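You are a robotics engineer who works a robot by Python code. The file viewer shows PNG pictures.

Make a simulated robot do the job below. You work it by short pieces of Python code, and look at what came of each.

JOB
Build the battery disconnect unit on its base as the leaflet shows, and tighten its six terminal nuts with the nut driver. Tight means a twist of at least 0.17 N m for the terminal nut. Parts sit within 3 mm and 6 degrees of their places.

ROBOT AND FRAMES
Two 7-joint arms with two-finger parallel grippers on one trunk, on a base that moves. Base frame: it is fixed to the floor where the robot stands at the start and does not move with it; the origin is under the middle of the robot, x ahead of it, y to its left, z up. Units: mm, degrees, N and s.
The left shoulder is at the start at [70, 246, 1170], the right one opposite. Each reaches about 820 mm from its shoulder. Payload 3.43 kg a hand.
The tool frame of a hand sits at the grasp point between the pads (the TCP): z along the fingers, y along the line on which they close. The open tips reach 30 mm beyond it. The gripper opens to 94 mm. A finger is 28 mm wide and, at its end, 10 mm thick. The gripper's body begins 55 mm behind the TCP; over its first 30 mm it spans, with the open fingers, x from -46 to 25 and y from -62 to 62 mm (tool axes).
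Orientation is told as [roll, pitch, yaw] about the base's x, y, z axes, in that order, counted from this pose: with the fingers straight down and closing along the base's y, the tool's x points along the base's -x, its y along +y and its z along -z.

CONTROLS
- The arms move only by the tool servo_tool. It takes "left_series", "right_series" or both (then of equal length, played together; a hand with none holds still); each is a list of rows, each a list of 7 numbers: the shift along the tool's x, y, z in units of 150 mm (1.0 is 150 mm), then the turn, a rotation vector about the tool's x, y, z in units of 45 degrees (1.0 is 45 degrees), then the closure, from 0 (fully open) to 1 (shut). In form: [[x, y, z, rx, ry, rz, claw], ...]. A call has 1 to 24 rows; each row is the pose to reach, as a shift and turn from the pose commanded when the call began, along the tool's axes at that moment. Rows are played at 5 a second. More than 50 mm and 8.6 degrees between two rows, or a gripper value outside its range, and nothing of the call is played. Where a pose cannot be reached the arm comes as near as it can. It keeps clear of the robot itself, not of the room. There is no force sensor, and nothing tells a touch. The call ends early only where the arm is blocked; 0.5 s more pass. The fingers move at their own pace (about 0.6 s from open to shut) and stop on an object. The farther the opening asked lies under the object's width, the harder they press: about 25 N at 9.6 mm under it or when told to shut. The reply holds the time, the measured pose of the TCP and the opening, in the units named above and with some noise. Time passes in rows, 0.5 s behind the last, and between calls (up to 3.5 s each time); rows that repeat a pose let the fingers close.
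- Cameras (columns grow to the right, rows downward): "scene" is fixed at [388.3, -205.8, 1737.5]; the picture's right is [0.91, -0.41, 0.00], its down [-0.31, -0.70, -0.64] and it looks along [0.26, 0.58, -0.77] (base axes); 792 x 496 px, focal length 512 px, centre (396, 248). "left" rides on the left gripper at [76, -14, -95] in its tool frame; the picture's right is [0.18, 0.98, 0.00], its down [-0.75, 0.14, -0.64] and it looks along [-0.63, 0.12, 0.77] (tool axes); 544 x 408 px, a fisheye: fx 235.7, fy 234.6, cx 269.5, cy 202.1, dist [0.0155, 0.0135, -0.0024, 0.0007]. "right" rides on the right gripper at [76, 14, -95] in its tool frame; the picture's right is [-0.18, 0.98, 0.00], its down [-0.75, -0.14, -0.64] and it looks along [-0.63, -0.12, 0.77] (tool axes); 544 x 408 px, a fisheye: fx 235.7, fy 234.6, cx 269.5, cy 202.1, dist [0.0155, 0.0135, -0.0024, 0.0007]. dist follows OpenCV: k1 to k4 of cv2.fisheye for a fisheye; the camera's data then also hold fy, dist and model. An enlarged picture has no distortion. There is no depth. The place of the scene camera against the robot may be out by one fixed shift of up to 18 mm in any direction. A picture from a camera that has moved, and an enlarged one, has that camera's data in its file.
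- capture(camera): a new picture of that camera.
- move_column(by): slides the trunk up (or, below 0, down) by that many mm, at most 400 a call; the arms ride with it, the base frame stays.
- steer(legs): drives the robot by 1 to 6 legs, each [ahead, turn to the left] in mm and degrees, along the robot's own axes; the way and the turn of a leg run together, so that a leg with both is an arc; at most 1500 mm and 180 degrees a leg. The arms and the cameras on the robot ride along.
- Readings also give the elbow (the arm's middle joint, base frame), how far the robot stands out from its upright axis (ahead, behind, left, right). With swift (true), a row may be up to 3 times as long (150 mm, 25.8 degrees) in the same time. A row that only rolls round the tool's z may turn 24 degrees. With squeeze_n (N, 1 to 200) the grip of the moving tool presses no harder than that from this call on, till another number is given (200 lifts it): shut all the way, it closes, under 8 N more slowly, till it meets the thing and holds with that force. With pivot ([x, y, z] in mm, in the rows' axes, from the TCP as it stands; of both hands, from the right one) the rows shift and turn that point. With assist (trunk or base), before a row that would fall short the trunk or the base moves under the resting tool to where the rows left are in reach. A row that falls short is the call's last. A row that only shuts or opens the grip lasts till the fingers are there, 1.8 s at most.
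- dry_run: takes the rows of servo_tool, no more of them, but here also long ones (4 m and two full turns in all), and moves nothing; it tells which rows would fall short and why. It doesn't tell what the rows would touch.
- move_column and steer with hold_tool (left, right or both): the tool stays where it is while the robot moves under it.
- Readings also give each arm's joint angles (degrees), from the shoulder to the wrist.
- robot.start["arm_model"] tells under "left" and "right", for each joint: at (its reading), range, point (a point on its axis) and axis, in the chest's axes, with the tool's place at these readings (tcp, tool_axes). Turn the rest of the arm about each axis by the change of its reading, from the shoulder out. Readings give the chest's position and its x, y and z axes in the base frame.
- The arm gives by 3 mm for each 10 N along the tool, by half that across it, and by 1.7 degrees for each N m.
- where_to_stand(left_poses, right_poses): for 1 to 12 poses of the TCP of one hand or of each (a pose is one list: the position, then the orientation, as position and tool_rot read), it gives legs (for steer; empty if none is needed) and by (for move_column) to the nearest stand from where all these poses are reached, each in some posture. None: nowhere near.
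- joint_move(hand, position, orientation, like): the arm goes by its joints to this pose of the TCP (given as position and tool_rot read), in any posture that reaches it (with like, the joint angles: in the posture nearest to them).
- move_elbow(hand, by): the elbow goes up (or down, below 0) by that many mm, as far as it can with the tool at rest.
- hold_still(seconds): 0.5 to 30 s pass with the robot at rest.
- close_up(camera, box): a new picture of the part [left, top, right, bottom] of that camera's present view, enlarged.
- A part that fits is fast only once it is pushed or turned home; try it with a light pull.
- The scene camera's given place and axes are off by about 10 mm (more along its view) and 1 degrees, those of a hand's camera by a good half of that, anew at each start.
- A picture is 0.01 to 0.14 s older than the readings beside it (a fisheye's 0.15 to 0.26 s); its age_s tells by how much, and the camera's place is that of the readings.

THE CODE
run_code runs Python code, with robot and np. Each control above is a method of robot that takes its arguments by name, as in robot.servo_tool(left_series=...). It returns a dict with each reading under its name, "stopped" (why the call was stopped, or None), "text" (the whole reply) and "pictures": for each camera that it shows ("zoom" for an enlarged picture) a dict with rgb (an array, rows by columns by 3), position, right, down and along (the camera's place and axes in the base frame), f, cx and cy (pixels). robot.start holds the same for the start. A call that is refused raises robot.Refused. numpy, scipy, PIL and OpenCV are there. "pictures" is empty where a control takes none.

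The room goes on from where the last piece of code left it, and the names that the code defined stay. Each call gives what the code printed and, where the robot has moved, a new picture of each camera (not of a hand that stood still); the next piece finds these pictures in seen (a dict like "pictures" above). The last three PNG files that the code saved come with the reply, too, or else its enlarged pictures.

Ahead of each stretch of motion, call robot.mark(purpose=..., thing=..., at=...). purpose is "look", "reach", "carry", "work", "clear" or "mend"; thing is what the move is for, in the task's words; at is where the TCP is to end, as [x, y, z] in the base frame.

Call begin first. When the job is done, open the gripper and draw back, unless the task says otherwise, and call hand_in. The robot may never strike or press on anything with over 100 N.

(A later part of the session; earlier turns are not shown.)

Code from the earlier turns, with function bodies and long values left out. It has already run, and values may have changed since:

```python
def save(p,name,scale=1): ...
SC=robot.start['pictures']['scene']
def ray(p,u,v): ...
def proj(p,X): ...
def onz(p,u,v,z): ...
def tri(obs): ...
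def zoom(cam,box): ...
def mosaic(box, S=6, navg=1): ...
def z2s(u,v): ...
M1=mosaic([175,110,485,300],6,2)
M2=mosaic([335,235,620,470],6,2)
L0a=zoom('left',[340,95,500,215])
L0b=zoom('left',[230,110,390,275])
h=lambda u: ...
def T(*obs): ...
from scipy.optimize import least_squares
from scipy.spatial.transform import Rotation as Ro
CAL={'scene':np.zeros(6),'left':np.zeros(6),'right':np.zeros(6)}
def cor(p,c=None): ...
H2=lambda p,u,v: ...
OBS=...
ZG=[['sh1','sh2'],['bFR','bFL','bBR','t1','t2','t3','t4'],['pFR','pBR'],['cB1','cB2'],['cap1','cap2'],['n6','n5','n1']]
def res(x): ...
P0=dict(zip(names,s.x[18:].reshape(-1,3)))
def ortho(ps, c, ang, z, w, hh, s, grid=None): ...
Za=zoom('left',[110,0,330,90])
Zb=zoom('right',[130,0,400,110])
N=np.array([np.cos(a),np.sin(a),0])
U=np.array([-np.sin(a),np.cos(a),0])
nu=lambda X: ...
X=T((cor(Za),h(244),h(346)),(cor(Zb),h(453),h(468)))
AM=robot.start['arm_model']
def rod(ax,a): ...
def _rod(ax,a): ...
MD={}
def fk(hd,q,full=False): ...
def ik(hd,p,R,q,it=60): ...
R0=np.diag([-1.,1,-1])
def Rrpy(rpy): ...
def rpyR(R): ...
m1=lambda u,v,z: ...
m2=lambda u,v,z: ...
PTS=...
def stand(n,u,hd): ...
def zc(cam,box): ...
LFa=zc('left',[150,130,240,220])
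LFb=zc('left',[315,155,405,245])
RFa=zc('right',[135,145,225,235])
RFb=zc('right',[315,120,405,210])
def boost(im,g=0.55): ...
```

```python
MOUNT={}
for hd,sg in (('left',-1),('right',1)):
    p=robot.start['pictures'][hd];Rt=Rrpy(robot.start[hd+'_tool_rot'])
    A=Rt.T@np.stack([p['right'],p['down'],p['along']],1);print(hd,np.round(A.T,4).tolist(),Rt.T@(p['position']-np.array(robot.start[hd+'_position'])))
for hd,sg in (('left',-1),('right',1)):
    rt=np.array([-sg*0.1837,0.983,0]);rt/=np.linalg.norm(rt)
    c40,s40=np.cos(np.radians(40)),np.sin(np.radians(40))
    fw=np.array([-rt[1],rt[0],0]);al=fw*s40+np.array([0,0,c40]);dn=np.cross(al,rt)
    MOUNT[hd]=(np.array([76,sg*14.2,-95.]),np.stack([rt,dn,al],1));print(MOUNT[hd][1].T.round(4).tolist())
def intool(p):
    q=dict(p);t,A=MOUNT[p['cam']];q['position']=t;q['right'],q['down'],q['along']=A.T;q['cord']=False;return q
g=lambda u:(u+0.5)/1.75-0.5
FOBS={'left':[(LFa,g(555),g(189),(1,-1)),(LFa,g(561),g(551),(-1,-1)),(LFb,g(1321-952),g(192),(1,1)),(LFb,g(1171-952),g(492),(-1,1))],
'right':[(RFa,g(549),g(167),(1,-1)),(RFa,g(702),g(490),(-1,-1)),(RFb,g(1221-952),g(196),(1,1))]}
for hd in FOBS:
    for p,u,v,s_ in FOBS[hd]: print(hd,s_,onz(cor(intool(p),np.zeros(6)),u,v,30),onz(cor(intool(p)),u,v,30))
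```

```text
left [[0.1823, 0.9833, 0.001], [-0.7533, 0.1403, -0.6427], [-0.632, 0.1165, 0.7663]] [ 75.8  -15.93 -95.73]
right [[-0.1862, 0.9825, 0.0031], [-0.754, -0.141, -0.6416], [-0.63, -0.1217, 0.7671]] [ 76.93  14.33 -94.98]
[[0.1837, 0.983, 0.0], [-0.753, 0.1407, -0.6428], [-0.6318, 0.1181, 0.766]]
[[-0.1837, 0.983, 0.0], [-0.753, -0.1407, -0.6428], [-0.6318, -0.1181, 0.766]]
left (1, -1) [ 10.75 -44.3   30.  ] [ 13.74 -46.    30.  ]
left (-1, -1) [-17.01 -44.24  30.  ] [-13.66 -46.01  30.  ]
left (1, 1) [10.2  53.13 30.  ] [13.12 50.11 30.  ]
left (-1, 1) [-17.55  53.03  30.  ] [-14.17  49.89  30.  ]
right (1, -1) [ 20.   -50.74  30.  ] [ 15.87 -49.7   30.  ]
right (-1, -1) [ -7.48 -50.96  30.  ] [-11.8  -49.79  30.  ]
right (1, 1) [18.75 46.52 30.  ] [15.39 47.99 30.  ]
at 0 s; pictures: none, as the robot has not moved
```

```python
from scipy.spatial.transform import Slerp
SHOT={}   # shot key -> pose noise correction (camera axes)
def skey(p): return (p['cam'],)+tuple(np.round(p['position'],1)) if p['cam']!='scene' else None
_cor0=cor
def cor(p,c=None,sh=None):
    if p.get('cord'): return p
    c=CAL[p['cam']] if c is None else c
    if sh is None: sh=SHOT.get(skey(p),np.zeros(6))
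    return _cor0(p,c+sh)
EXTRA=[]
def extra0(P):
    r=[]
    for g_ in ZG:
        for a in g_[1:]: r.append((P[a][2]-P[g_[0]][2])/(2 if (a[0]=='t') else 0.3))
    for a,b in (('t2','t1'),('t3','t1'),('t4','t1')): r.append((P[a][2]-P[b][2])/0.2)
    r+=list((P['t1']+P['t4']-P['t2']-P['t3'])[:2]/0.3)
    r.append(np.dot(P['t2']-P['t1'],P['t3']-P['t1'])/270/0.3)
    r.append(np.dot(P['bFL']-P['bFR'],P['bBR']-P['bFR'])/270/0.5)
    return r
EXTRA.append(extra0)
FING=np.array([13.8,48.5,30.])
def BA(verbose=True,sp=0.7,sr=0.12):
    global P0,FING
    names=list(OBS);keys=sorted({skey(o[0]) for n in names for o in OBS[n] if o[0]['cam']!='scene'})
    views={}
    for n in names:
        for p,u,v in OBS[n]: views.setdefault(id(p),(p,[],[]));views[id(p)][1].append(names.index(n));views[id(p)][2].append((u,v))
    nk=len(keys)
    def res(x,det=None):
        c={'scene':x[:6],'left':x[6:12],'right':x[12:18]};fg=x[18:21];S=dict(zip(keys,x[21:21+6*nk].reshape(-1,6)));X=x[21+6*nk:].reshape(-1,3);r=[]
        for p,idx,uv in views.values():
            q=cor(p,c[p['cam']],S.get(skey(p),np.zeros(6)))
            e=(proj(q,X[idx])-np.array(uv))/p.get('sig',1.8 if p['cam']=='scene' else 1.0);r+=list(e.ravel())
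            if det is not None:
                for i,ee in zip(idx,e):
                    if np.linalg.norm(ee)>2.5: det.append((names[i],p['cam'],ee.round(1)))
        for hd in FOBS:
            for p,u,v,s_ in FOBS[hd]:
                r+=list((proj(_cor0(intool(p),c[hd]),[s_[0]*fg[0],s_[1]*fg[1],fg[2]])-[u,v])/2.5)
        r+=list((fg-[13.8,48.3,30])/[0.3,0.7,0.5])
        P=dict(zip(names,X))
        for f in EXTRA: r+=list(f(P))
        r+=list(x[:3]/12)+list(x[3:6]/0.8)+list(x[6:9]/4)+list(x[9:12]/0.5)+list(x[12:15]/4)+list(x[15:18]/0.5)
        r+=list((x[21:21+6*nk].reshape(-1,6)/np.array([sp]*3+[sr]*3)).ravel())
        return np.array(r)
    def init(n):
        if n in P0: return P0[n]
        if len(OBS[n])>1: return tri([(cor(p),u,v) for p,u,v in OBS[n]])[0]
        return onz(cor(OBS[n][0][0]),*OBS[n][0][1:],870)
    x0=np.concatenate([CAL['scene'],CAL['left'],CAL['right'],FING]+[SHOT.get(k,np.zeros(6)) for k in keys]+[init(n) for n in names])
    s=least_squares(res,x0,loss='soft_l1',f_scale=2,x_scale='jac',max_nfev=25)
    CAL['scene'],CAL['left'],CAL['right']=s.x[:18].reshape(3,6).copy();FING=s.x[18:21]
    for k,v in zip(keys,s.x[21:21+6*nk].reshape(-1,6)): SHOT[k]=v
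    P0=dict(zip(names,s.x[21+6*nk:].reshape(-1,3)))
    sd=np.sqrt(np.diag(np.linalg.inv(s.jac.T@s.jac)));det=[];res(s.x,det)
    if verbose: print('cost',round(s.cost,1),'n',len(s.fun)-len(s.x),'\n',s.x[:18].reshape(3,6),'\nsd',sd[:18],'fing',FING,'outl',det)
    return dict(zip(names,sd[21+6*nk:].reshape(-1,3)))
sd=BA()
for n in ('sh1','sh2','bFR','t1','sRL'): print(n,P0[n],sd[n])

CMD={hd:[np.array(robot.start[hd+'_position']),Rrpy([0,0,0]),0.0] for hd in ('left','right')}
LAST=dict(robot.start);LOG=[]
def Ry(yaw): return Rrpy([0,0,yaw])
def cw(w): return float(np.clip(1-w/94.,0,1))
def plan(hd,wps,v=42,w=8.0,blend=40):
    # wps: (p,R,claw[,speed mm/row]); returns list of poses, one per row
    ps=[CMD[hd][0]];Rs=[CMD[hd][1]];cs_=[CMD[hd][2]];vs=[]
    for wp in wps:
        ps.append(np.array(wp[0],float) if wp[0] is not None else ps[-1]);Rs.append(wp[1] if wp[1] is not None else Rs[-1]);cs_.append(wp[2] if len(wp)>2 and wp[2] is not None else cs_[-1]);vs.append(wp[3] if len(wp)>3 else v)
    n=len(wps);sl=Slerp(np.arange(n+1),Ro.from_matrix(np.array(Rs)));ps=np.array(ps)
    t=np.linspace(0,n,200*n+1);P=np.stack([np.interp(t,np.arange(n+1),ps[:,i]) for i in range(3)],1)
    Ls=np.linalg.norm(np.diff(ps,axis=0),axis=1)
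    for k in range(1,n):
        b=min(blend,0.45*Ls[k-1],0.45*Ls[k])
        if b<0.5: continue
        a0=b/Ls[k-1];a1=b/Ls[k];A=ps[k]+(ps[k-1]-ps[k])*a0;B=ps[k]+(ps[k+1]-ps[k])*a1
        m=(t>k-a0)&(t<k+a1);s=np.where(t[m]<k,0.5*(t[m]-(k-a0))/a0,0.5+0.5*(t[m]-k)/a1)[:,None]
        P[m]=(1-s)**2*A+2*s*(1-s)*ps[k]+s**2*B
    RR=sl(t);dth=np.degrees((RR[1:]*RR[:-1].inv()).magnitude());dp=np.linalg.norm(np.diff(P,axis=0),axis=1)
    vv=np.array(vs)[np.minimum((t[:-1]+1e-9).astype(int),n-1)]
    tt=np.concatenate([[0],np.cumsum(np.maximum(np.maximum(dp/vv,dth/w),1e-6))]);Tt=tt[-1]
    ra=min(1.5,Tt);nr=max(1,int(np.ceil(Tt+ra-1e-6)));x=np.arange(1,nr+1)/nr*(Tt+ra)
    s=np.where(x<ra,x**2/(2*ra),np.where(x>Tt,Tt-(Tt+ra-x)**2/(2*ra),x-ra/2));s[-1]=Tt
    tk=np.clip(np.interp(s,tt,t),0,n)
    return [(np.array([np.interp(a,t,P[:,i]) for i in range(3)]),sl(a).as_matrix(),float(np.interp(a,np.arange(n+1),cs_))) for a in tk]
def torows(hd,poses):
    p0,Rr,_=CMD[hd]
    return [[float(a) for a in list(Rr.T@(p-p0)/150)+list(np.degrees(Ro.from_matrix(Rr.T@R).as_rotvec())/45)+[c]] for p,R,c in poses]
def after(r,hds,quiet=False):
    LAST.update({k:v for k,v in r.items() if k!='pictures'})
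    for k,p in r.get('pictures',{}).items():
        p['cam']=k;PIC[k]=p
    for hd in hds:
        pm=np.array(r[hd+'_position']);Rm=Rrpy(r[hd+'_tool_rot']);er=np.degrees(Ro.from_matrix(Rm@CMD[hd][1].T).as_rotvec())
        pc=None
        if hd in r.get('pictures',{}):
            p=r['pictures'][hd];Rc=np.stack([p['right'],p['down'],p['along']],1)@MOUNT[hd][1].T;pc=p['position']-Rc@MOUNT[hd][0]
        LOG.append((r['time_s'],hd,CMD[hd][0].copy(),CMD[hd][1].copy(),pm,Rm,r[hd+'_joint angles'],r['chest position'],pc))
        if not quiet: print(hd,'t',r['time_s'],'cmd',CMD[hd][0],'err',pm-CMD[hd][0],er,'camerr',None if pc is None else pc-CMD[hd][0],'w',r[hd+'_gripper_width'],'q',r[hd+'_joint angles'],'chest',r['chest position'][2])
    if r['stopped']: print('STOPPED',r['stopped'],r['text'])
PIC={}
def play(left=None,right=None,quiet=False,**kw):
    ser={k:list(v) for k,v in (('left',left),('right',right)) if v}
    n=max(len(v) for v in ser.values())
    for v in ser.values(): v+= [v[-1]]*(n-len(v))
    nch=int(np.ceil(n/24));cuts=[int(round(i*n/nch)) for i in range(nch+1)]
    for a,b in zip(cuts[:-1],cuts[1:]):
        r=robot.servo_tool(**{hd+'_series':torows(hd,v[a:b]) for hd,v in ser.items()},**kw)
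        for hd,v in ser.items(): CMD[hd]=[v[b-1][0].copy(),v[b-1][1].copy(),v[b-1][2]]
        after(r,ser,quiet)
        if r['stopped']: raise RuntimeError('stopped')
    return r
def dry(left=None,right=None):
    ser={k:list(v) for k,v in (('left',left),('right',right)) if v}
    n=max(len(v) for v in ser.values())
    for v in ser.values(): v+= [v[-1]]*(n-len(v))
    idx=np.unique(np.round(np.linspace(0,n-1,min(n,24))).astype(int))
    r=robot.dry_run(**{hd+'_series':torows(hd,[v[i] for i in idx]) for hd,v in ser.items()});print('dry',n,r['text']);return r
d=P0['sh1']-P0['sh2'];ysh=np.degrees(np.arctan2(d[1],d[0]))-180;csh=(P0['sh1']+P0['sh2'])/2;print(ysh,csh)
pl=plan('left',[([csh[0],csh[1],975],Ry(ysh),cw(55))]);dry(left=pl)
```

```text
cost 11.1 n 77 
 [[-7.83 -0.18 -6.03  0.17 -0.81  1.16]
 [-3.47 -2.78 -1.69  0.18 -0.03 -0.23]
 [ 2.69  3.38  3.71 -0.15  0.34 -0.61]] 
sd [4.18 3.31 3.21 0.18 0.24 0.2  0.52 0.88 1.62 0.3  0.18 0.13 0.49 0.78 1.57 0.26 0.16 0.13] fing [13.77 48.39 29.99] outl []
sh1 [410.92 555.99 872.87] [1.85 1.49 2.53]
sh2 [470.27 465.92 872.84] [1.96 1.26 2.52]
bFR [399.95 618.92 867.87] [1.9  1.9  2.65]
t1 [492.09 307.73 868.56] [1.98 1.06 2.56]
sRL [437.96 925.2  927.41] [2.45 5.45 4.02]
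-56.61845495719618 [440.6  510.96 872.85]
dry 9 every row is in reach
at 0 s; pictures: scene
```

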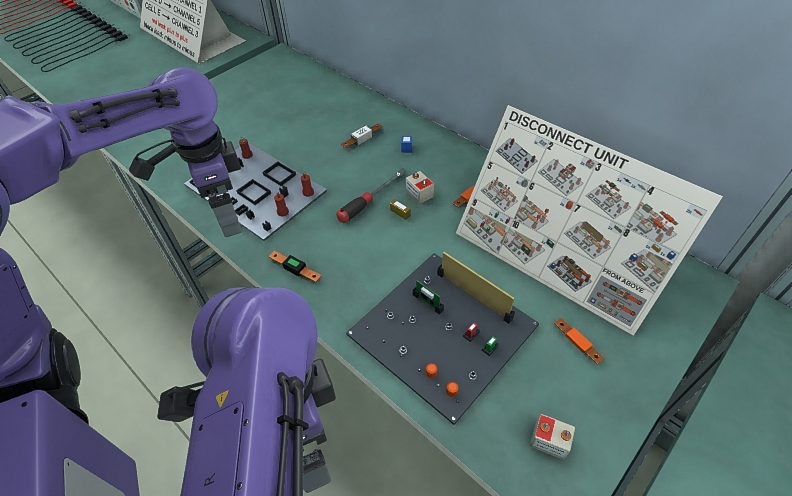

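```python
robot.mark(purpose='reach',thing='current sensor (shunt) of step 3',at=[float(csh[0]),float(csh[1]),897])
r=play(left=pl)
def show(ps,name='a.png',s=1.75,g_=0.8):
    save(np.hstack([boost(p['rgb'],g_) for p in ps]),name,s)
def zat(cam,X,half):
    # enlarge round the 3D point X, half = half size of the box in px of the plain picture
    if cam=='scene': p=SC;W,H_=792,496;hx,hy=half*1.597,half
    else:
        p=robot.capture(camera=cam)['pictures'][cam];p['cam']=cam;W,H_=544,408;hx=hy=half
    u,v=proj(cor(p),X);u=np.clip(u,hx,W-hx);v=np.clip(v,hy,H_-hy)
    return zc(cam,[u-hx,v-hy,u+hx,v+hy])
L1a=zat('left',csh,75);show([L1a],'a.png',2)
print(proj(cor(L1a),[P0['sh1'],P0['sh2']])*2+0.5,L1a['f'])
```

```text
left t 2.6 cmd [440.6  510.96 975.  ] err [ 0.2  -0.36  0.  ] [ 0.25 -0.2  -0.18] camerr None w 55.6 q [144.2, 14.1, -34.0, 98.3, 27.0, -52.7, -87.6] chest 1169.1
[[626.92 180.63]
 [473.17 927.91]] 714.7
at 3 s; pictures: scene, left, a.png
```

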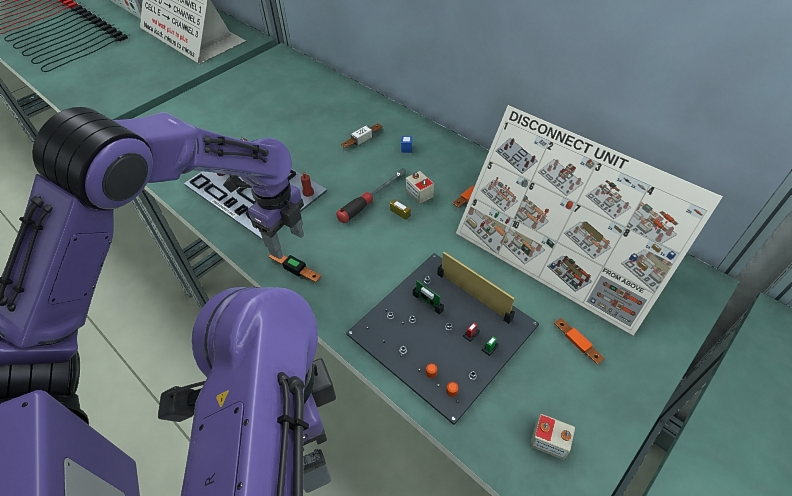

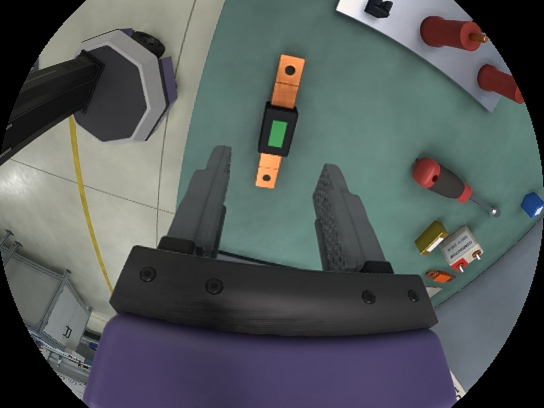

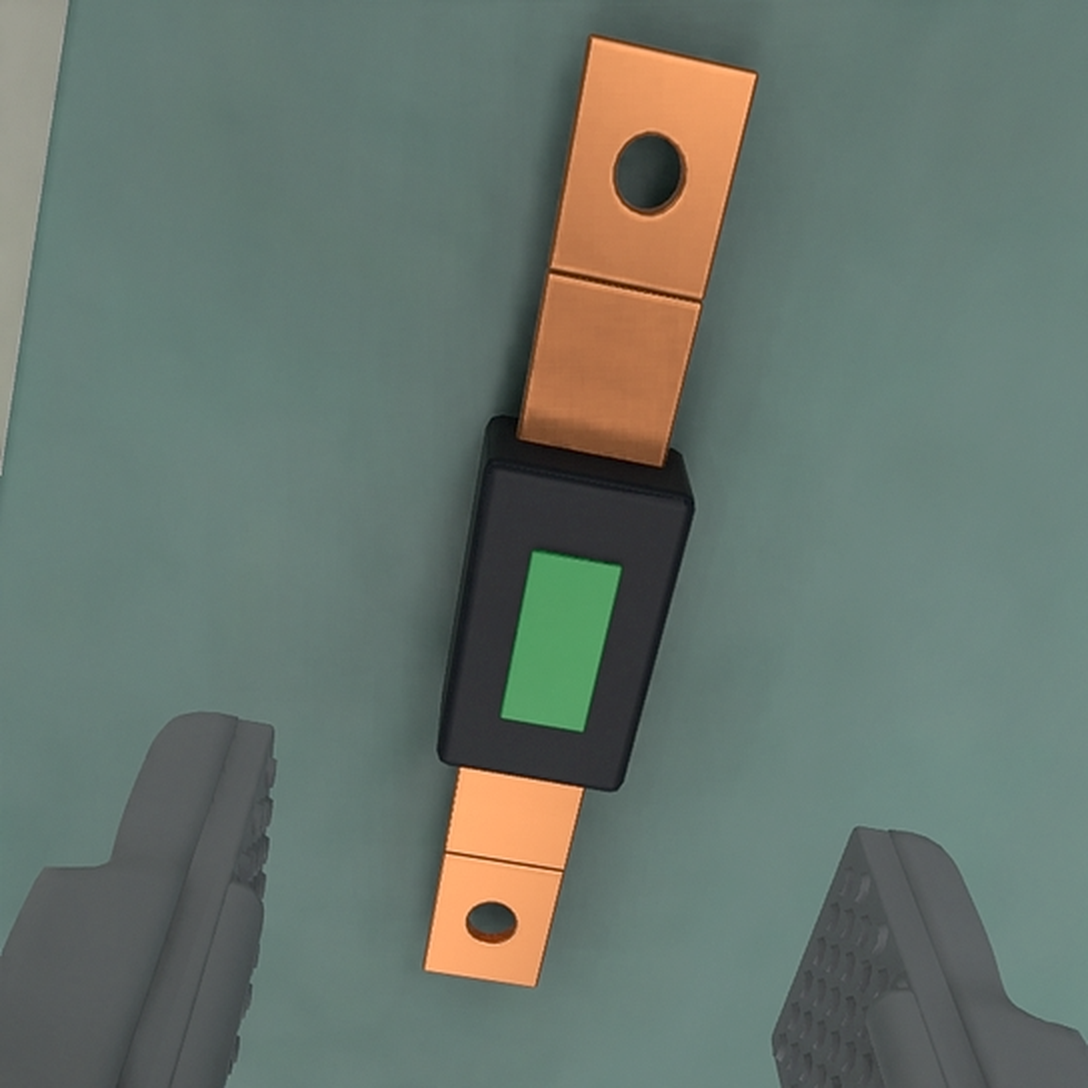

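```python
L1b=zc('left',[325,0,505,100]);L1c=zc('left',[405,145,505,290])
print(r['pictures'].keys(),L1a['position'])
M3=mosaic([175,160,260,235],6,1);M3['cam']='scene'
show([L1b],'a.png',2);show([L1c],'b.png',2);show([M3],'c.png',2)
```

```text
dict_keys([]) [ 386.8  565.8 1070.3]
at 3 s; pictures: a.png, b.png, c.png
```

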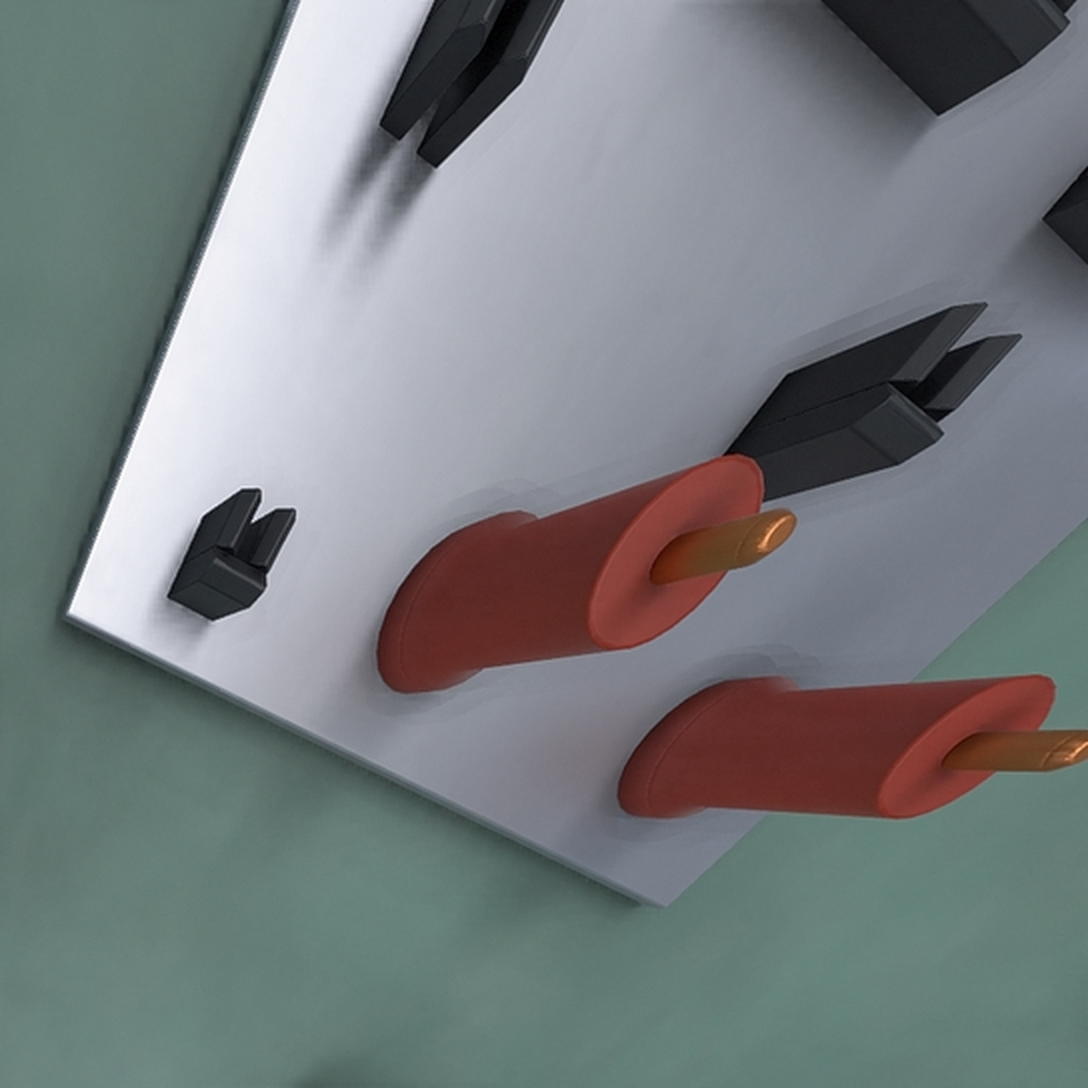

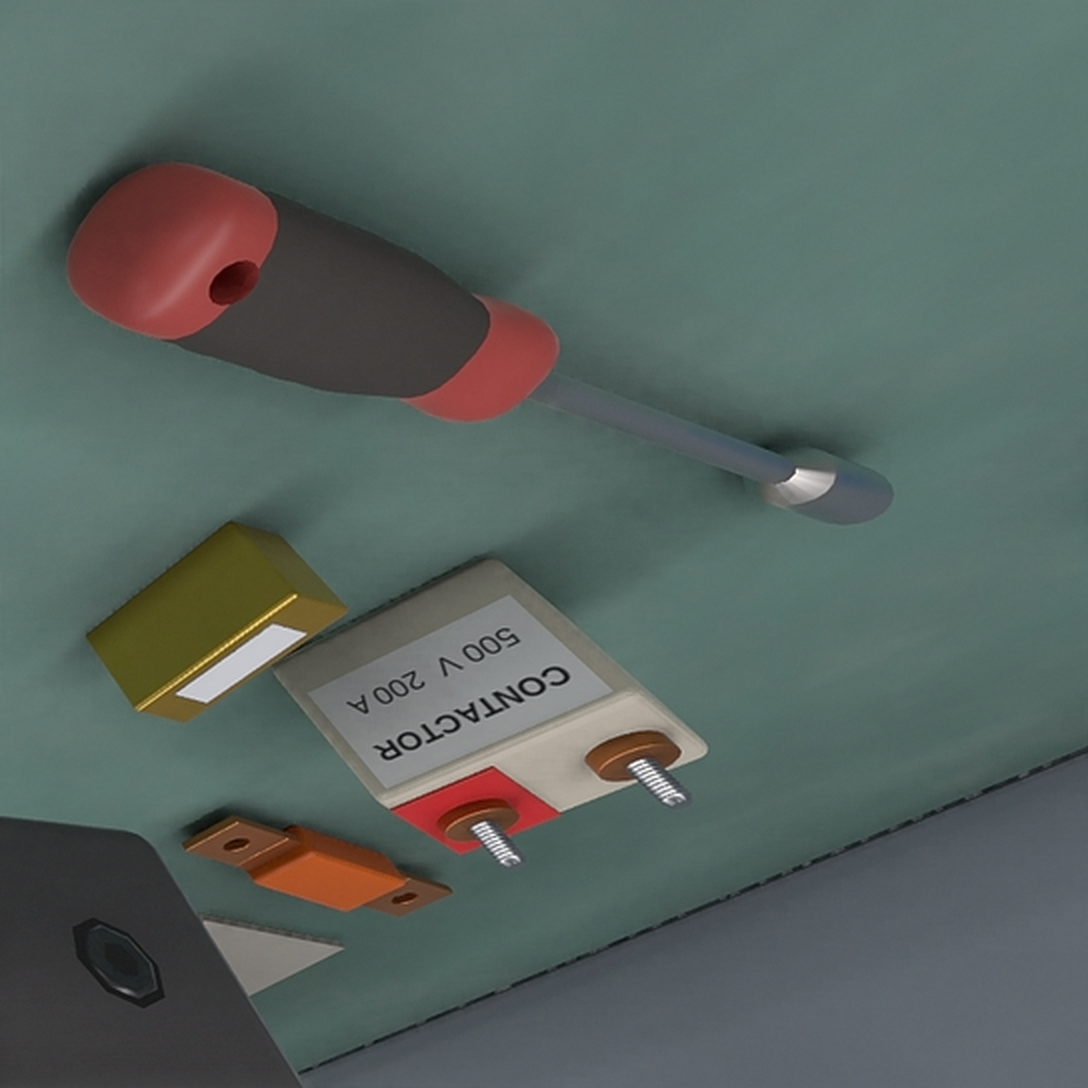

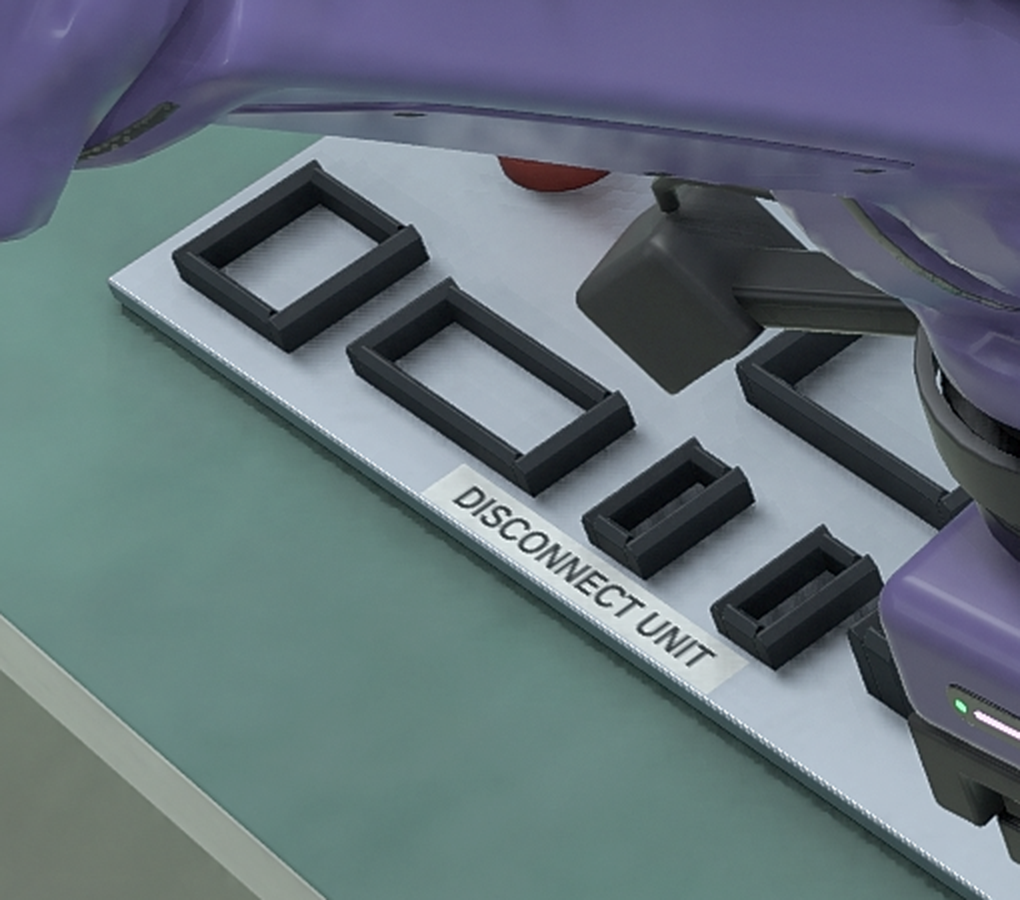

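```python
def add(n,*o): OBS.setdefault(n,[]).extend(o)
add('sh1',H2(L1a,650,172));add('sh2',H2(L1a,491,921))
add('g1',(M1,696,890),H2(L1a,622,567),H2(L0b,421,276));add('g2',(M1,676,912),H2(L1a,533,550),H2(L0b,411,239))
add('g3',(M1,727,939),H2(L1a,501,717),H2(L0b,330,268));add('g4',(M1,747,917),H2(L1a,583,732),H2(L0b,344,304))
add('sc1',(M1,596,844),H2(L1a,758,73),H2(L0b,601,201));add('sc2',(M1,561,880),H2(L1a,591,36),H2(L0b,584,138))
add('sc3',(M1,846,1030),H2(L1a,425,970),H2(L0b,160,302));add('sc4',(M1,879,994),H2(L1a,537,986),H2(L0b,186,357))
add('bFR',H2(L1b,68,614));add('bBR',H2(L1b,667,907));add('pFR',H2(L1b,779,529))
add('dh',H2(L1c,233,283));add('res',H2(L1c,242,664))
add('cA1',(M1,1444,373),H2(L1c,679,799));add('cA2',(M1,1496,421),H2(L1c,513,860))
add('b11',(M1,1701,555),H2(L1c,237,844));add('b12',H2(L1c,405,898))
add('rs1',(M1,1385,657),H2(L1c,87,637),H2(L0b,284,848)) if False else None
add('cAr1',(M1,1437,447),H2(L1c,495,767));add('cAr2',(M1,1513,408),H2(L1c,559,812))
ZG+= [['sh1','sc1','sc2','sc3','sc4'],['g1','g2','g3','g4'],['cB1','cA1','cA2'],['b11','b12'],['cAr1','cAr2']]
sd=BA()
for n in P0: print(n,P0[n],sd[n])
d=(P0['sc1']+P0['sc2']-P0['sc3']-P0['sc4'])/2;ysh=np.degrees(np.arctan2(d[1],d[0]))-180;csh=(P0['sh1']+P0['sh2'])/2
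print(ysh,csh,np.linalg.norm(d),np.linalg.norm(P0['sh1']-P0['sh2']),np.linalg.norm(P0['sc1']-P0['sc2']),(P0['g1']+P0['g2']+P0['g3']+P0['g4'])/4)
zt=P0['g1'][2]
bc=[onz(cor(L1a),h(u),h(v),zt-0.5) for u,v in ((485,459),(696,497),(622,792),(438,760))];print(bc,np.linalg.norm(bc[0]-bc[1]),np.linalg.norm(bc[1]-bc[2]))
for z in (858,860,862,864,866): print(z,onz(cor(M1),748,1000,z),onz(cor(L1a),h(491),h(415),z))
```

```text
cost 20.3 n 130 
 [[-8.01 -1.18 -6.26  0.16 -0.71  1.08]
 [-2.84 -3.33 -0.75  0.01 -0.23 -0.31]
 [ 2.67  2.73  4.44 -0.36  0.36 -0.62]] 
sd [2.93 3.1  2.67 0.16 0.16 0.15 0.41 0.6  1.43 0.18 0.14 0.12 0.45 0.68 1.42 0.21 0.15 0.13] fing [13.72 48.06 29.97] outl []
sh1 [412.7  557.08 870.81] [0.97 0.76 1.47]
sh2 [472.16 466.91 870.85] [1.01 0.73 1.49]
bFR [401.38 619.16 867.31] [1.04 0.96 1.64]
bFL [267.76 887.21 867.33] [1.52 2.   1.67]
bBR [586.38 711.58 867.35] [1.42 1.36 1.66]
sRL [439.63 927.71 925.15] [1.75 4.48 3.45]
pFR [464.9  680.58 932.9 ] [1.19 1.33 1.74]
pBR [540.73 718.79 932.91] [1.38 1.86 1.76]
t1 [493.79 307.85 868.37] [1.1  0.76 1.59]
t2 [594.54  72.55 868.37] [1.6  1.02 1.59]
t3 [729.33 408.8  868.39] [1.65 1.25 1.6 ]
t4 [830.04 173.53 868.36] [2.12 1.39 1.6 ]
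cB1 [713.1  -15.91 919.44] [1.98 1.27 1.67]
cB2 [735.8  -41.03 919.42] [2.1  1.35 1.69]
gf [721.85 162.89 896.89] [2.11 1.4  2.84]
cap2 [614.38 116.69 889.28] [1.56 0.99 1.64]
cap1 [597.22 164.55 889.27] [1.48 0.97 1.64]
n6 [663.81 127.27 877.09] [1.68 1.04 1.67]
n5 [570.21 228.21 877.07] [1.36 0.91 1.67]
n1 [579.6  307.92 877.09] [1.3  1.02 1.69]
res [718.96 565.76 886.03] [1.53 1.22 1.77]
fu1 [689.74 847.2  873.36] [2.82 7.04 5.61]
rel [832.82 773.49 892.28] [3.82 6.8  5.86]
dh [588.37 603.58 890.69] [1.33 1.02 1.67]
g1 [440.9  525.1  882.77] [0.97 0.73 1.47]
g2 [430.96 518.71 882.77] [0.96 0.72 1.48]
g3 [444.08 498.77 882.74] [0.97 0.71 1.48]
g4 [453.97 505.2  882.8 ] [0.98 0.72 1.48]
sc1 [414.45 572.1  870.83] [0.98 0.78 1.5 ]
sc2 [398.25 561.28 870.79] [0.97 0.76 1.49]
sc3 [470.75 451.9  870.76] [1.03 0.73 1.49]
sc4 [486.96 462.54 870.71] [1.04 0.75 1.49]
cA1 [785.13 619.79 919.51] [1.68 1.45 1.69]
cA2 [791.15 585.98 919.43] [1.67 1.42 1.69]
b11 [856.5  531.45 867.06] [1.93 1.56 2.06]
b12 [938.29 560.27 867.06] [3.51 1.81 2.08]
cAr1 [770.24 595.38 906.45] [1.63 1.38 1.76]
cAr2 [806.87 601.89 906.43] [1.74 1.48 1.76]
-56.482156403494116 [442.43 511.99 870.83] 131.30543583301227 108.01190160650627 19.474318354542355 [442.48 511.95 882.77]
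[array([418.76, 522.47, 882.27]), array([441.24, 537.7 , 882.27]), array([465.13, 502.34, 882.27]), array([442.36, 487.51, 882.27])] 27.153087601511622 42.67089848296858
858 [444.61 489.06 858.  ] [420.03 521.7  858.  ]
860 [444.46 487.5  860.  ] [419.68 522.11 860.  ]
862 [444.31 485.93 862.  ] [419.32 522.53 862.  ]
864 [444.17 484.36 864.  ] [418.97 522.95 864.  ]
866 [444.02 482.79 866.  ] [418.61 523.37 866.  ]
at 3 s; pictures: none, as the robot has not moved
```

```python
def grip(hd,c,n=1): return [(CMD[hd][0].copy(),CMD[hd][1].copy(),c)]*n
def then(pl,c,n=1): return pl+[(pl[-1][0],pl[-1][1],c)]*n
robot.mark(purpose='reach',thing='current sensor (shunt) of step 3',at=[442.4,512.0,896.5])
pl=plan('left',[([442.4,512,935],Ry(ysh),cw(48),30),([442.4,512,896.5],None,cw(46),20)])
r=play(left=then(pl,1.0,2))
L2a=zat('left',csh,95);show([L2a],'a.png',2)
```

```text
left t 4.7 cmd [442.4 512.  896.5] err [-0.2 -0.1  0.8] [ 0.03  0.14 -0.22] camerr None w 27.3 q [133.8, 18.9, -29.9, 95.5, 27.0, -43.2, -92.0] chest 1169.0
at 5 s; pictures: scene, left, a.png
```

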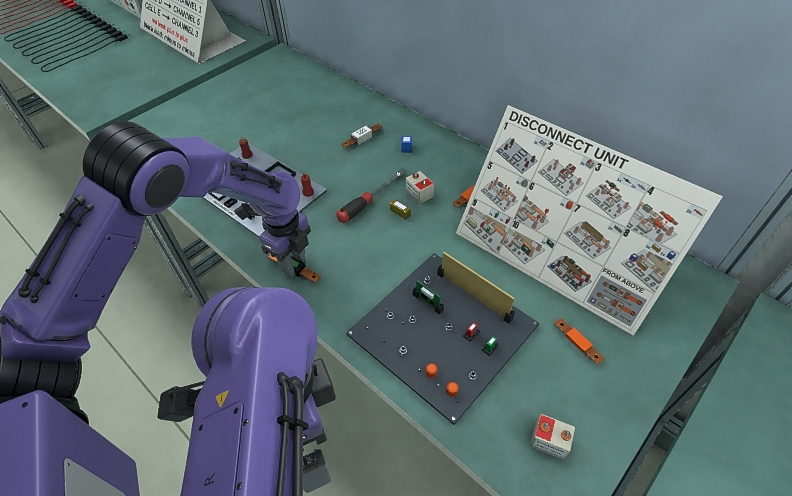

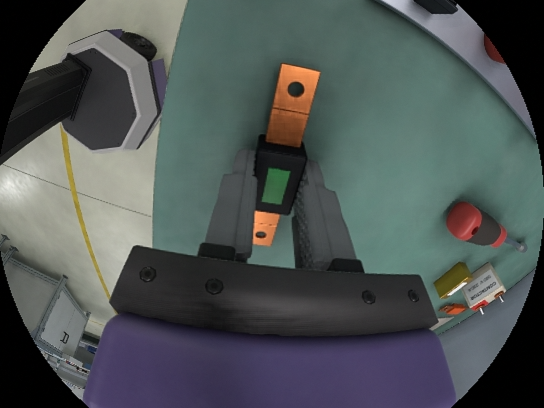

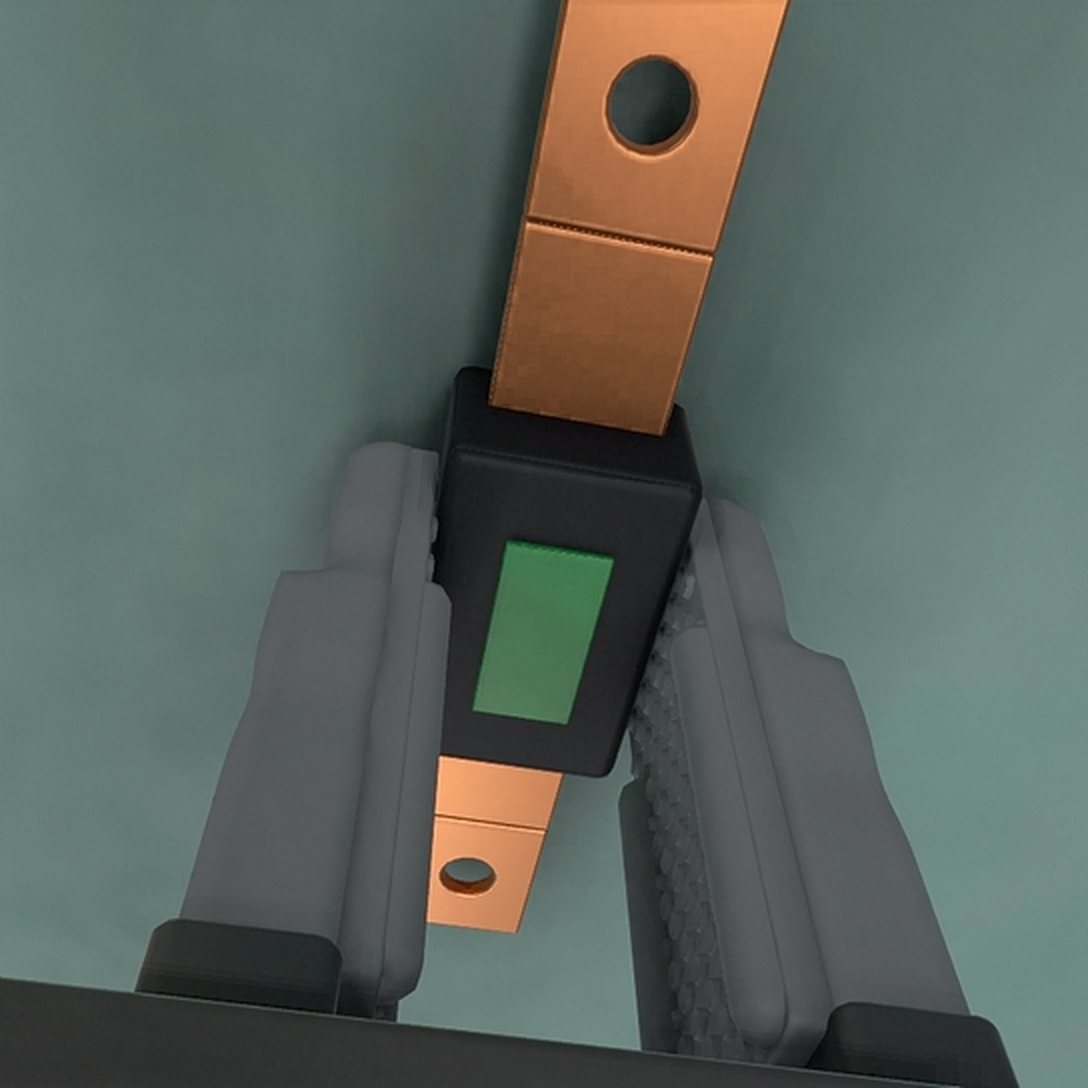

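```python
for zt in (24,25,26,27):
    a_,b_=[onz(cor(intool(L2a)),h(u),h(v),zt) for u,v in ((652,104),(468,875))];print(zt,a_,b_,np.linalg.norm(a_-b_))
ZT=861.3
def Rz(a): return Ro.from_euler('z',a,degrees=True).as_matrix()
def tochest(p,R,st):
    Q=Rz(st[2]).T;return Q@(np.array(p,float)-[st[0],st[1],st[3]]),Q@R
rng=np.random.default_rng(0)
def best(hd,p,R,st,sign=-1,n=14):
    pc,Rc=tochest(p,R,st);rg=MD[hd]['rg'];bq=None;bm=-99
    for i in range(n):
        q0=np.array([rng.uniform(70,150),rng.uniform(-10,70),rng.uniform(-80,10)*(1 if hd=='left' else -1),rng.uniform(30,120),rng.uniform(0,90),sign*rng.uniform(30,110),rng.uniform(-120,120)])
        q,e=ik(hd,pc,Rc,q0,40)
        if e<0.5 and q[5]*sign>0:
            m=np.minimum(q-rg[:,0],rg[:,1]-q).min()
            if m>bm: bm,bq=m,q
    return bm,bq
POS={'cA':(PTS['cA'],925,10),'cB':(PTS['cB'],925,42),'bb2':(PTS['bb2'],893,101),'bb1':(PTS['bb1'],893,20),'fuse':(PTS['fuse'],900,18),'rel':(PTS['rel'],905,68),'n1':(PTS['n1'],900,0),'n5':(PTS['n5'],900,-20),'cap2':(PTS['cap2'],905,-40),'sRL':(PTS['sRL'],945,70),'sFL':(PTS['sFL'],945,70),'relS':(PTS['relS'],910,116),'sockF':(PTS['sockF'],930,26),'pcbS':(PTS['pcbS'],920,116),'pcb':(PTS['pcb'],920,113),'gf':(PTS['gf'],910,23),'rfS':(PTS['rfS'],910,26),'barr':(PTS['barr'],930,113)}
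for (sn,su,hd_) in ((450,190,20),(450,190,27)):
    a=np.radians(hd_);c=(sn-70*np.cos(a)-246*np.sin(a))*N+(su-70*np.sin(a)+246*np.cos(a))*U;st=[c[0],c[1],22.8+hd_,1200]
    print(st,nu(c))
    for k,(p,z,yw) in POS.items():
        m,q=best('right',[p[0],p[1],z],Ry(yw),st);print('  ',k,round(m),None if q is None else q.round(0))
```

```text
24 [55.38 -0.75 24.  ] [-50.99  -0.32  24.  ] 106.37807187792687
25 [55.19 -0.6  25.  ] [-52.1   -0.17  25.  ] 107.28394934302823
26 [54.99 -0.46 26.  ] [-53.2   -0.03  26.  ] 108.1898268081296
27 [54.79 -0.32 27.  ] [-54.3    0.12  27.  ] 109.09570427323098
[np.float64(122.70680542539125), np.float64(482.4726680746629), 42.8, 1200] [300.08 397.22   0.  ]
   cA 55 [115.  43.  34.  78. -41. -70.  69.]
   cB 29 [141.  59. -79.  69.  54. -63. -89.]
   bb2 37 [ 111.   62.  -29.   39.   32.  -72. -110.]
   bb1 42 [103.  20. -12.  44.  28. -69.  15.]
   fuse -99 None
   rel -99 None
   n1 3 [ 77. 128.  74. 141. -84. -79.  80.]
   n5 6 [161.  31. -65. 138.  43. -10. -43.]
   cap2 26 [114.  27. -71. 118. 100. -63. -40.]
   sRL 4 [103. -19.  49.  49. -25. -80.  50.]
   sFL 0 [118. -23.  44.  69. -17. -65.  53.]
   relS 7 [ 98. -16.  65.  72. -51. -79.  32.]
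   sockF 41 [ 86.  18.  81. 100. -66. -97. 129.]
   pcbS 20 [121.  15.  48. 124. -64. -56.  34.]
   pcb 18 [ 108.  122.   62.  126.  -73. -103.  -32.]
   gf 36 [134.  32. -61. 103.  59. -44. -71.]
   rfS 19 [119.  -4.  50. 104. -50. -54. 119.]
   barr 27 [ 142.  120.   44.  103.  -71. -120.  -37.]
[np.float64(108.13459560412713), np.float64(454.85288188092835), 49.8, 1200] [275.95 377.41   0.  ]
   cA 66 [100.  60.  62.  78. -56. -85.  80.]
   cB 31 [139.  63. -87.  69.  66. -68. -92.]
   bb2 37 [ 112.   66.  -39.   39.   41.  -73. -112.]
   bb1 42 [101.  19. -30.  44.  50. -71.   9.]
   fuse -99 None
   rel -99 None
   n1 3 [161.  29. -55. 141.   1.  -5.  -8.]
   n5 6 [148.  28. -68. 138.  82. -24. -69.]
   cap2 26 [143.  39. -80. 118.  73. -41. -38.]
   sRL 11 [103. -12.  47.  49. -25. -80.  50.]
   sFL 7 [116. -16.  42.  69. -19. -66.  54.]
   relS 0 [116. -23.  41.  72. -21. -60.  14.]
   sockF 29 [121.   6.  43. 100. -42. -56. 106.]
   pcbS 20 [  43.   35.  118.  124.  -71. -137.   60.]
   pcb 13 [ 157.   28.  -51.  126.   13.  -21. -121.]
   gf 35 [135.  36. -67. 103.  62. -46. -72.]
   rfS 27 [116.   4.  49. 104. -53. -57. 121.]
   barr 30 [ 140.   28.  -52.  103.   39.  -41. -132.]
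at 5 s; pictures: none, as the robot has not moved
```

```python
def sim(legs,s0=(0,0,0)):
    x,y,t=s0;t=np.radians(t)
    for d,a in legs:
        a=np.radians(a);ch=d*(np.sinc(a/2/np.pi));x+=ch*np.cos(t+a/2);y+=ch*np.sin(t+a/2);t+=a
    return np.array([x,y,np.degrees(t)])
tg=np.array([98,458,50.8]);s0=LAST['robot x, y, heading']
mk=lambda x:[[20,x[0]],[x[1],0],[170,x[2]]]
s=least_squares(lambda x:sim(mk(x),s0)-tg,[85,300,-35]);legs=[[round(float(a),1) for a in l] for l in mk(s.x)];print(legs)
robot.mark(purpose='carry',thing='current sensor (shunt), to wait beside the base',at=[250,1030,1060])
pl=plan('left',[([442.4,512,960],None,1,30),([540,250,1060],Ry(-110),1)],blend=50);dry(left=pl)
r=play(left=pl)
def drive(legs,**kw):
    b0=np.array(LAST['robot x, y, heading']);r=robot.steer(legs=legs,**kw);b1=np.array(r['robot x, y, heading'])
    Q=Rz(b1[2]-b0[2])
    for hd in CMD:
        if kw.get('hold_tool') in (hd,'both'): continue
        CMD[hd][0]=Q@(CMD[hd][0]-[b0[0],b0[1],0])+[b1[0],b1[1],0];CMD[hd][1]=Q@CMD[hd][1]
    print('robot',b1);after(r,['left','right']);return r
r=drive(legs);print(r['text'])
```

```text
[[20.0, 85.5], [291.3, 0.0], [170.0, -34.7]]
dry 11 every row is in reach
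left t 7.5 cmd [ 540.  250. 1060.] err [-0.7 -0.2 -0.5] [0.03 0.09 0.1 ] camerr None w 27.3 q [149.4, -4.1, -3.9, 92.0, 25.1, -68.0, -96.1] chest 1169.8
robot [102.7 457.4  50. ]
left t 14.9 cmd [ 258.4 1032.2 1060. ] err [ 2.7 -1.8  0.4] [ 0.24 -0.21 -0.  ] camerr None w 27.3 q [149.6, -4.1, -3.9, 92.3, 24.9, -67.4, -96.2] chest 1169.3
right t 14.9 cmd [ 312.19  750.   1204.6 ] err [ 0.01 -2.9  -0.1 ] [ 0.14  0.01 -0.1 ] camerr None w 94.0 q [146.3, 13.3, 71.8, 97.7, 112.3, 101.5, -139.3] chest 1169.3
time_s: 14.9
left_position: [261.1, 1030.4, 1060.4]
left_tool_rot: [0.3, 0.1, -60.0]
left_gripper_width: 27.3
left_joint angles: [149.6, -4.1, -3.9, 92.3, 24.9, -67.4, -96.2]
left_elbow: [84.7, 786.7, 1403.4]
right_position: [312.2, 747.1, 1204.5]
right_tool_rot: [0.1, -0.1, 49.9]
right_gripper_width: 94.0
right_joint angles: [146.3, 13.3, 71.8, 97.7, 112.3, 101.5, -139.3]
right_elbow: [474.3, 453.0, 1404.8]
trunk travel left (down, up): [-750.0, 90.0]
robot x, y, heading: [102.7, 457.4, 50.0]
stands out: [593.0, 272.0, 352.0, 348.0]
chest position: [103.9, 455.5, 1169.3]
chest axes: [[0.6441, 0.765, 0.0008], [-0.765, 0.6441, -0.0008], [-0.0011, -0.0001, 1.0]]
at 15 s; pictures: scene, right, left
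```

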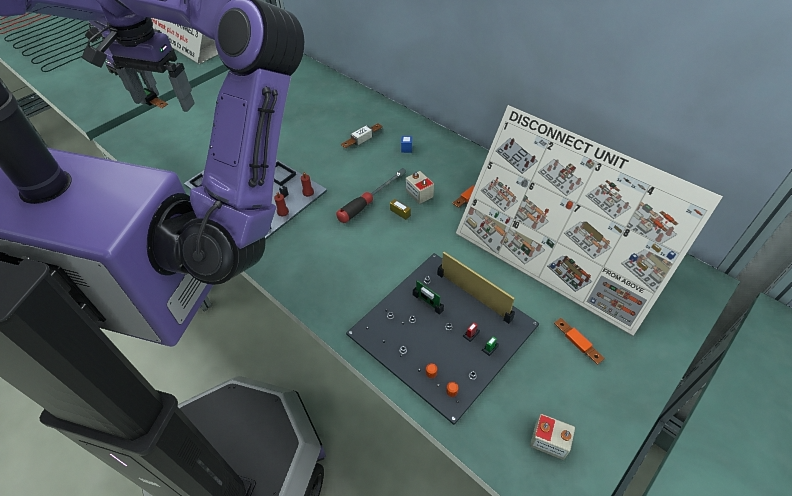

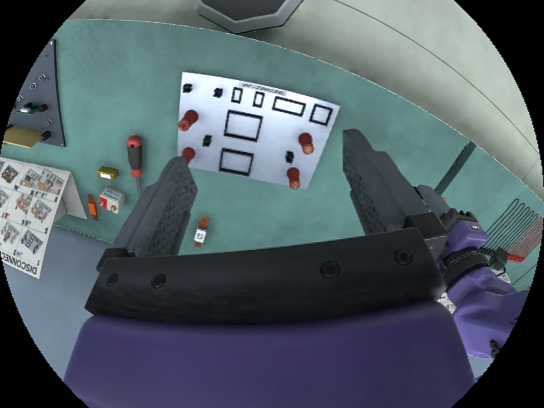

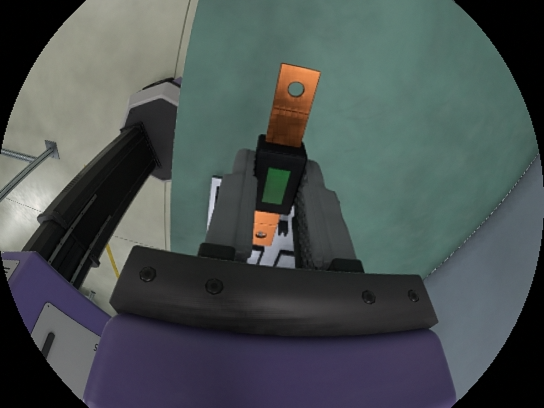

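```python
def campose(p):
    hd=p['cam'];Rc=np.stack([p['right'],p['down'],p['along']],1)@MOUNT[hd][1].T;return p['position']-Rc@MOUNT[hd][0],Rc
R1a=zc('right',[172,62,272,162]);R1b=zc('right',[250,85,350,195]);R1c=zc('right',[200,100,290,190]);R1d=zc('right',[60,125,150,230])
Lx=zc('left',[240,50,340,150])
for p in (R1a,Lx): a,b=campose(p);print(a,rpyR(b))
show([R1a,R1b],'a.png',1.75);show([R1c,R1d],'b.png',1.75)
for n,p in (('bFR',R1a),('pFR',R1a),('bFL',R1b),('sRL',R1b),('cA1',R1d),('res',R1d)): print(n,proj(cor(p),P0[n])*1.75+0.4)
```

```text
[ 311.3   747.75 1205.62] [ 0.13 -0.03 49.88]
[ 261.33 1030.03 1060.72] [  0.34   0.28 -59.92]
bFR [139.99 137.09]
pFR [183.55 669.31]
bFL [779.37 222.03]
sRL [408.77 915.17]
cA1 [637.44 744.27]
res [575.04 504.77]
at 15 s; pictures: a.png, b.png
```

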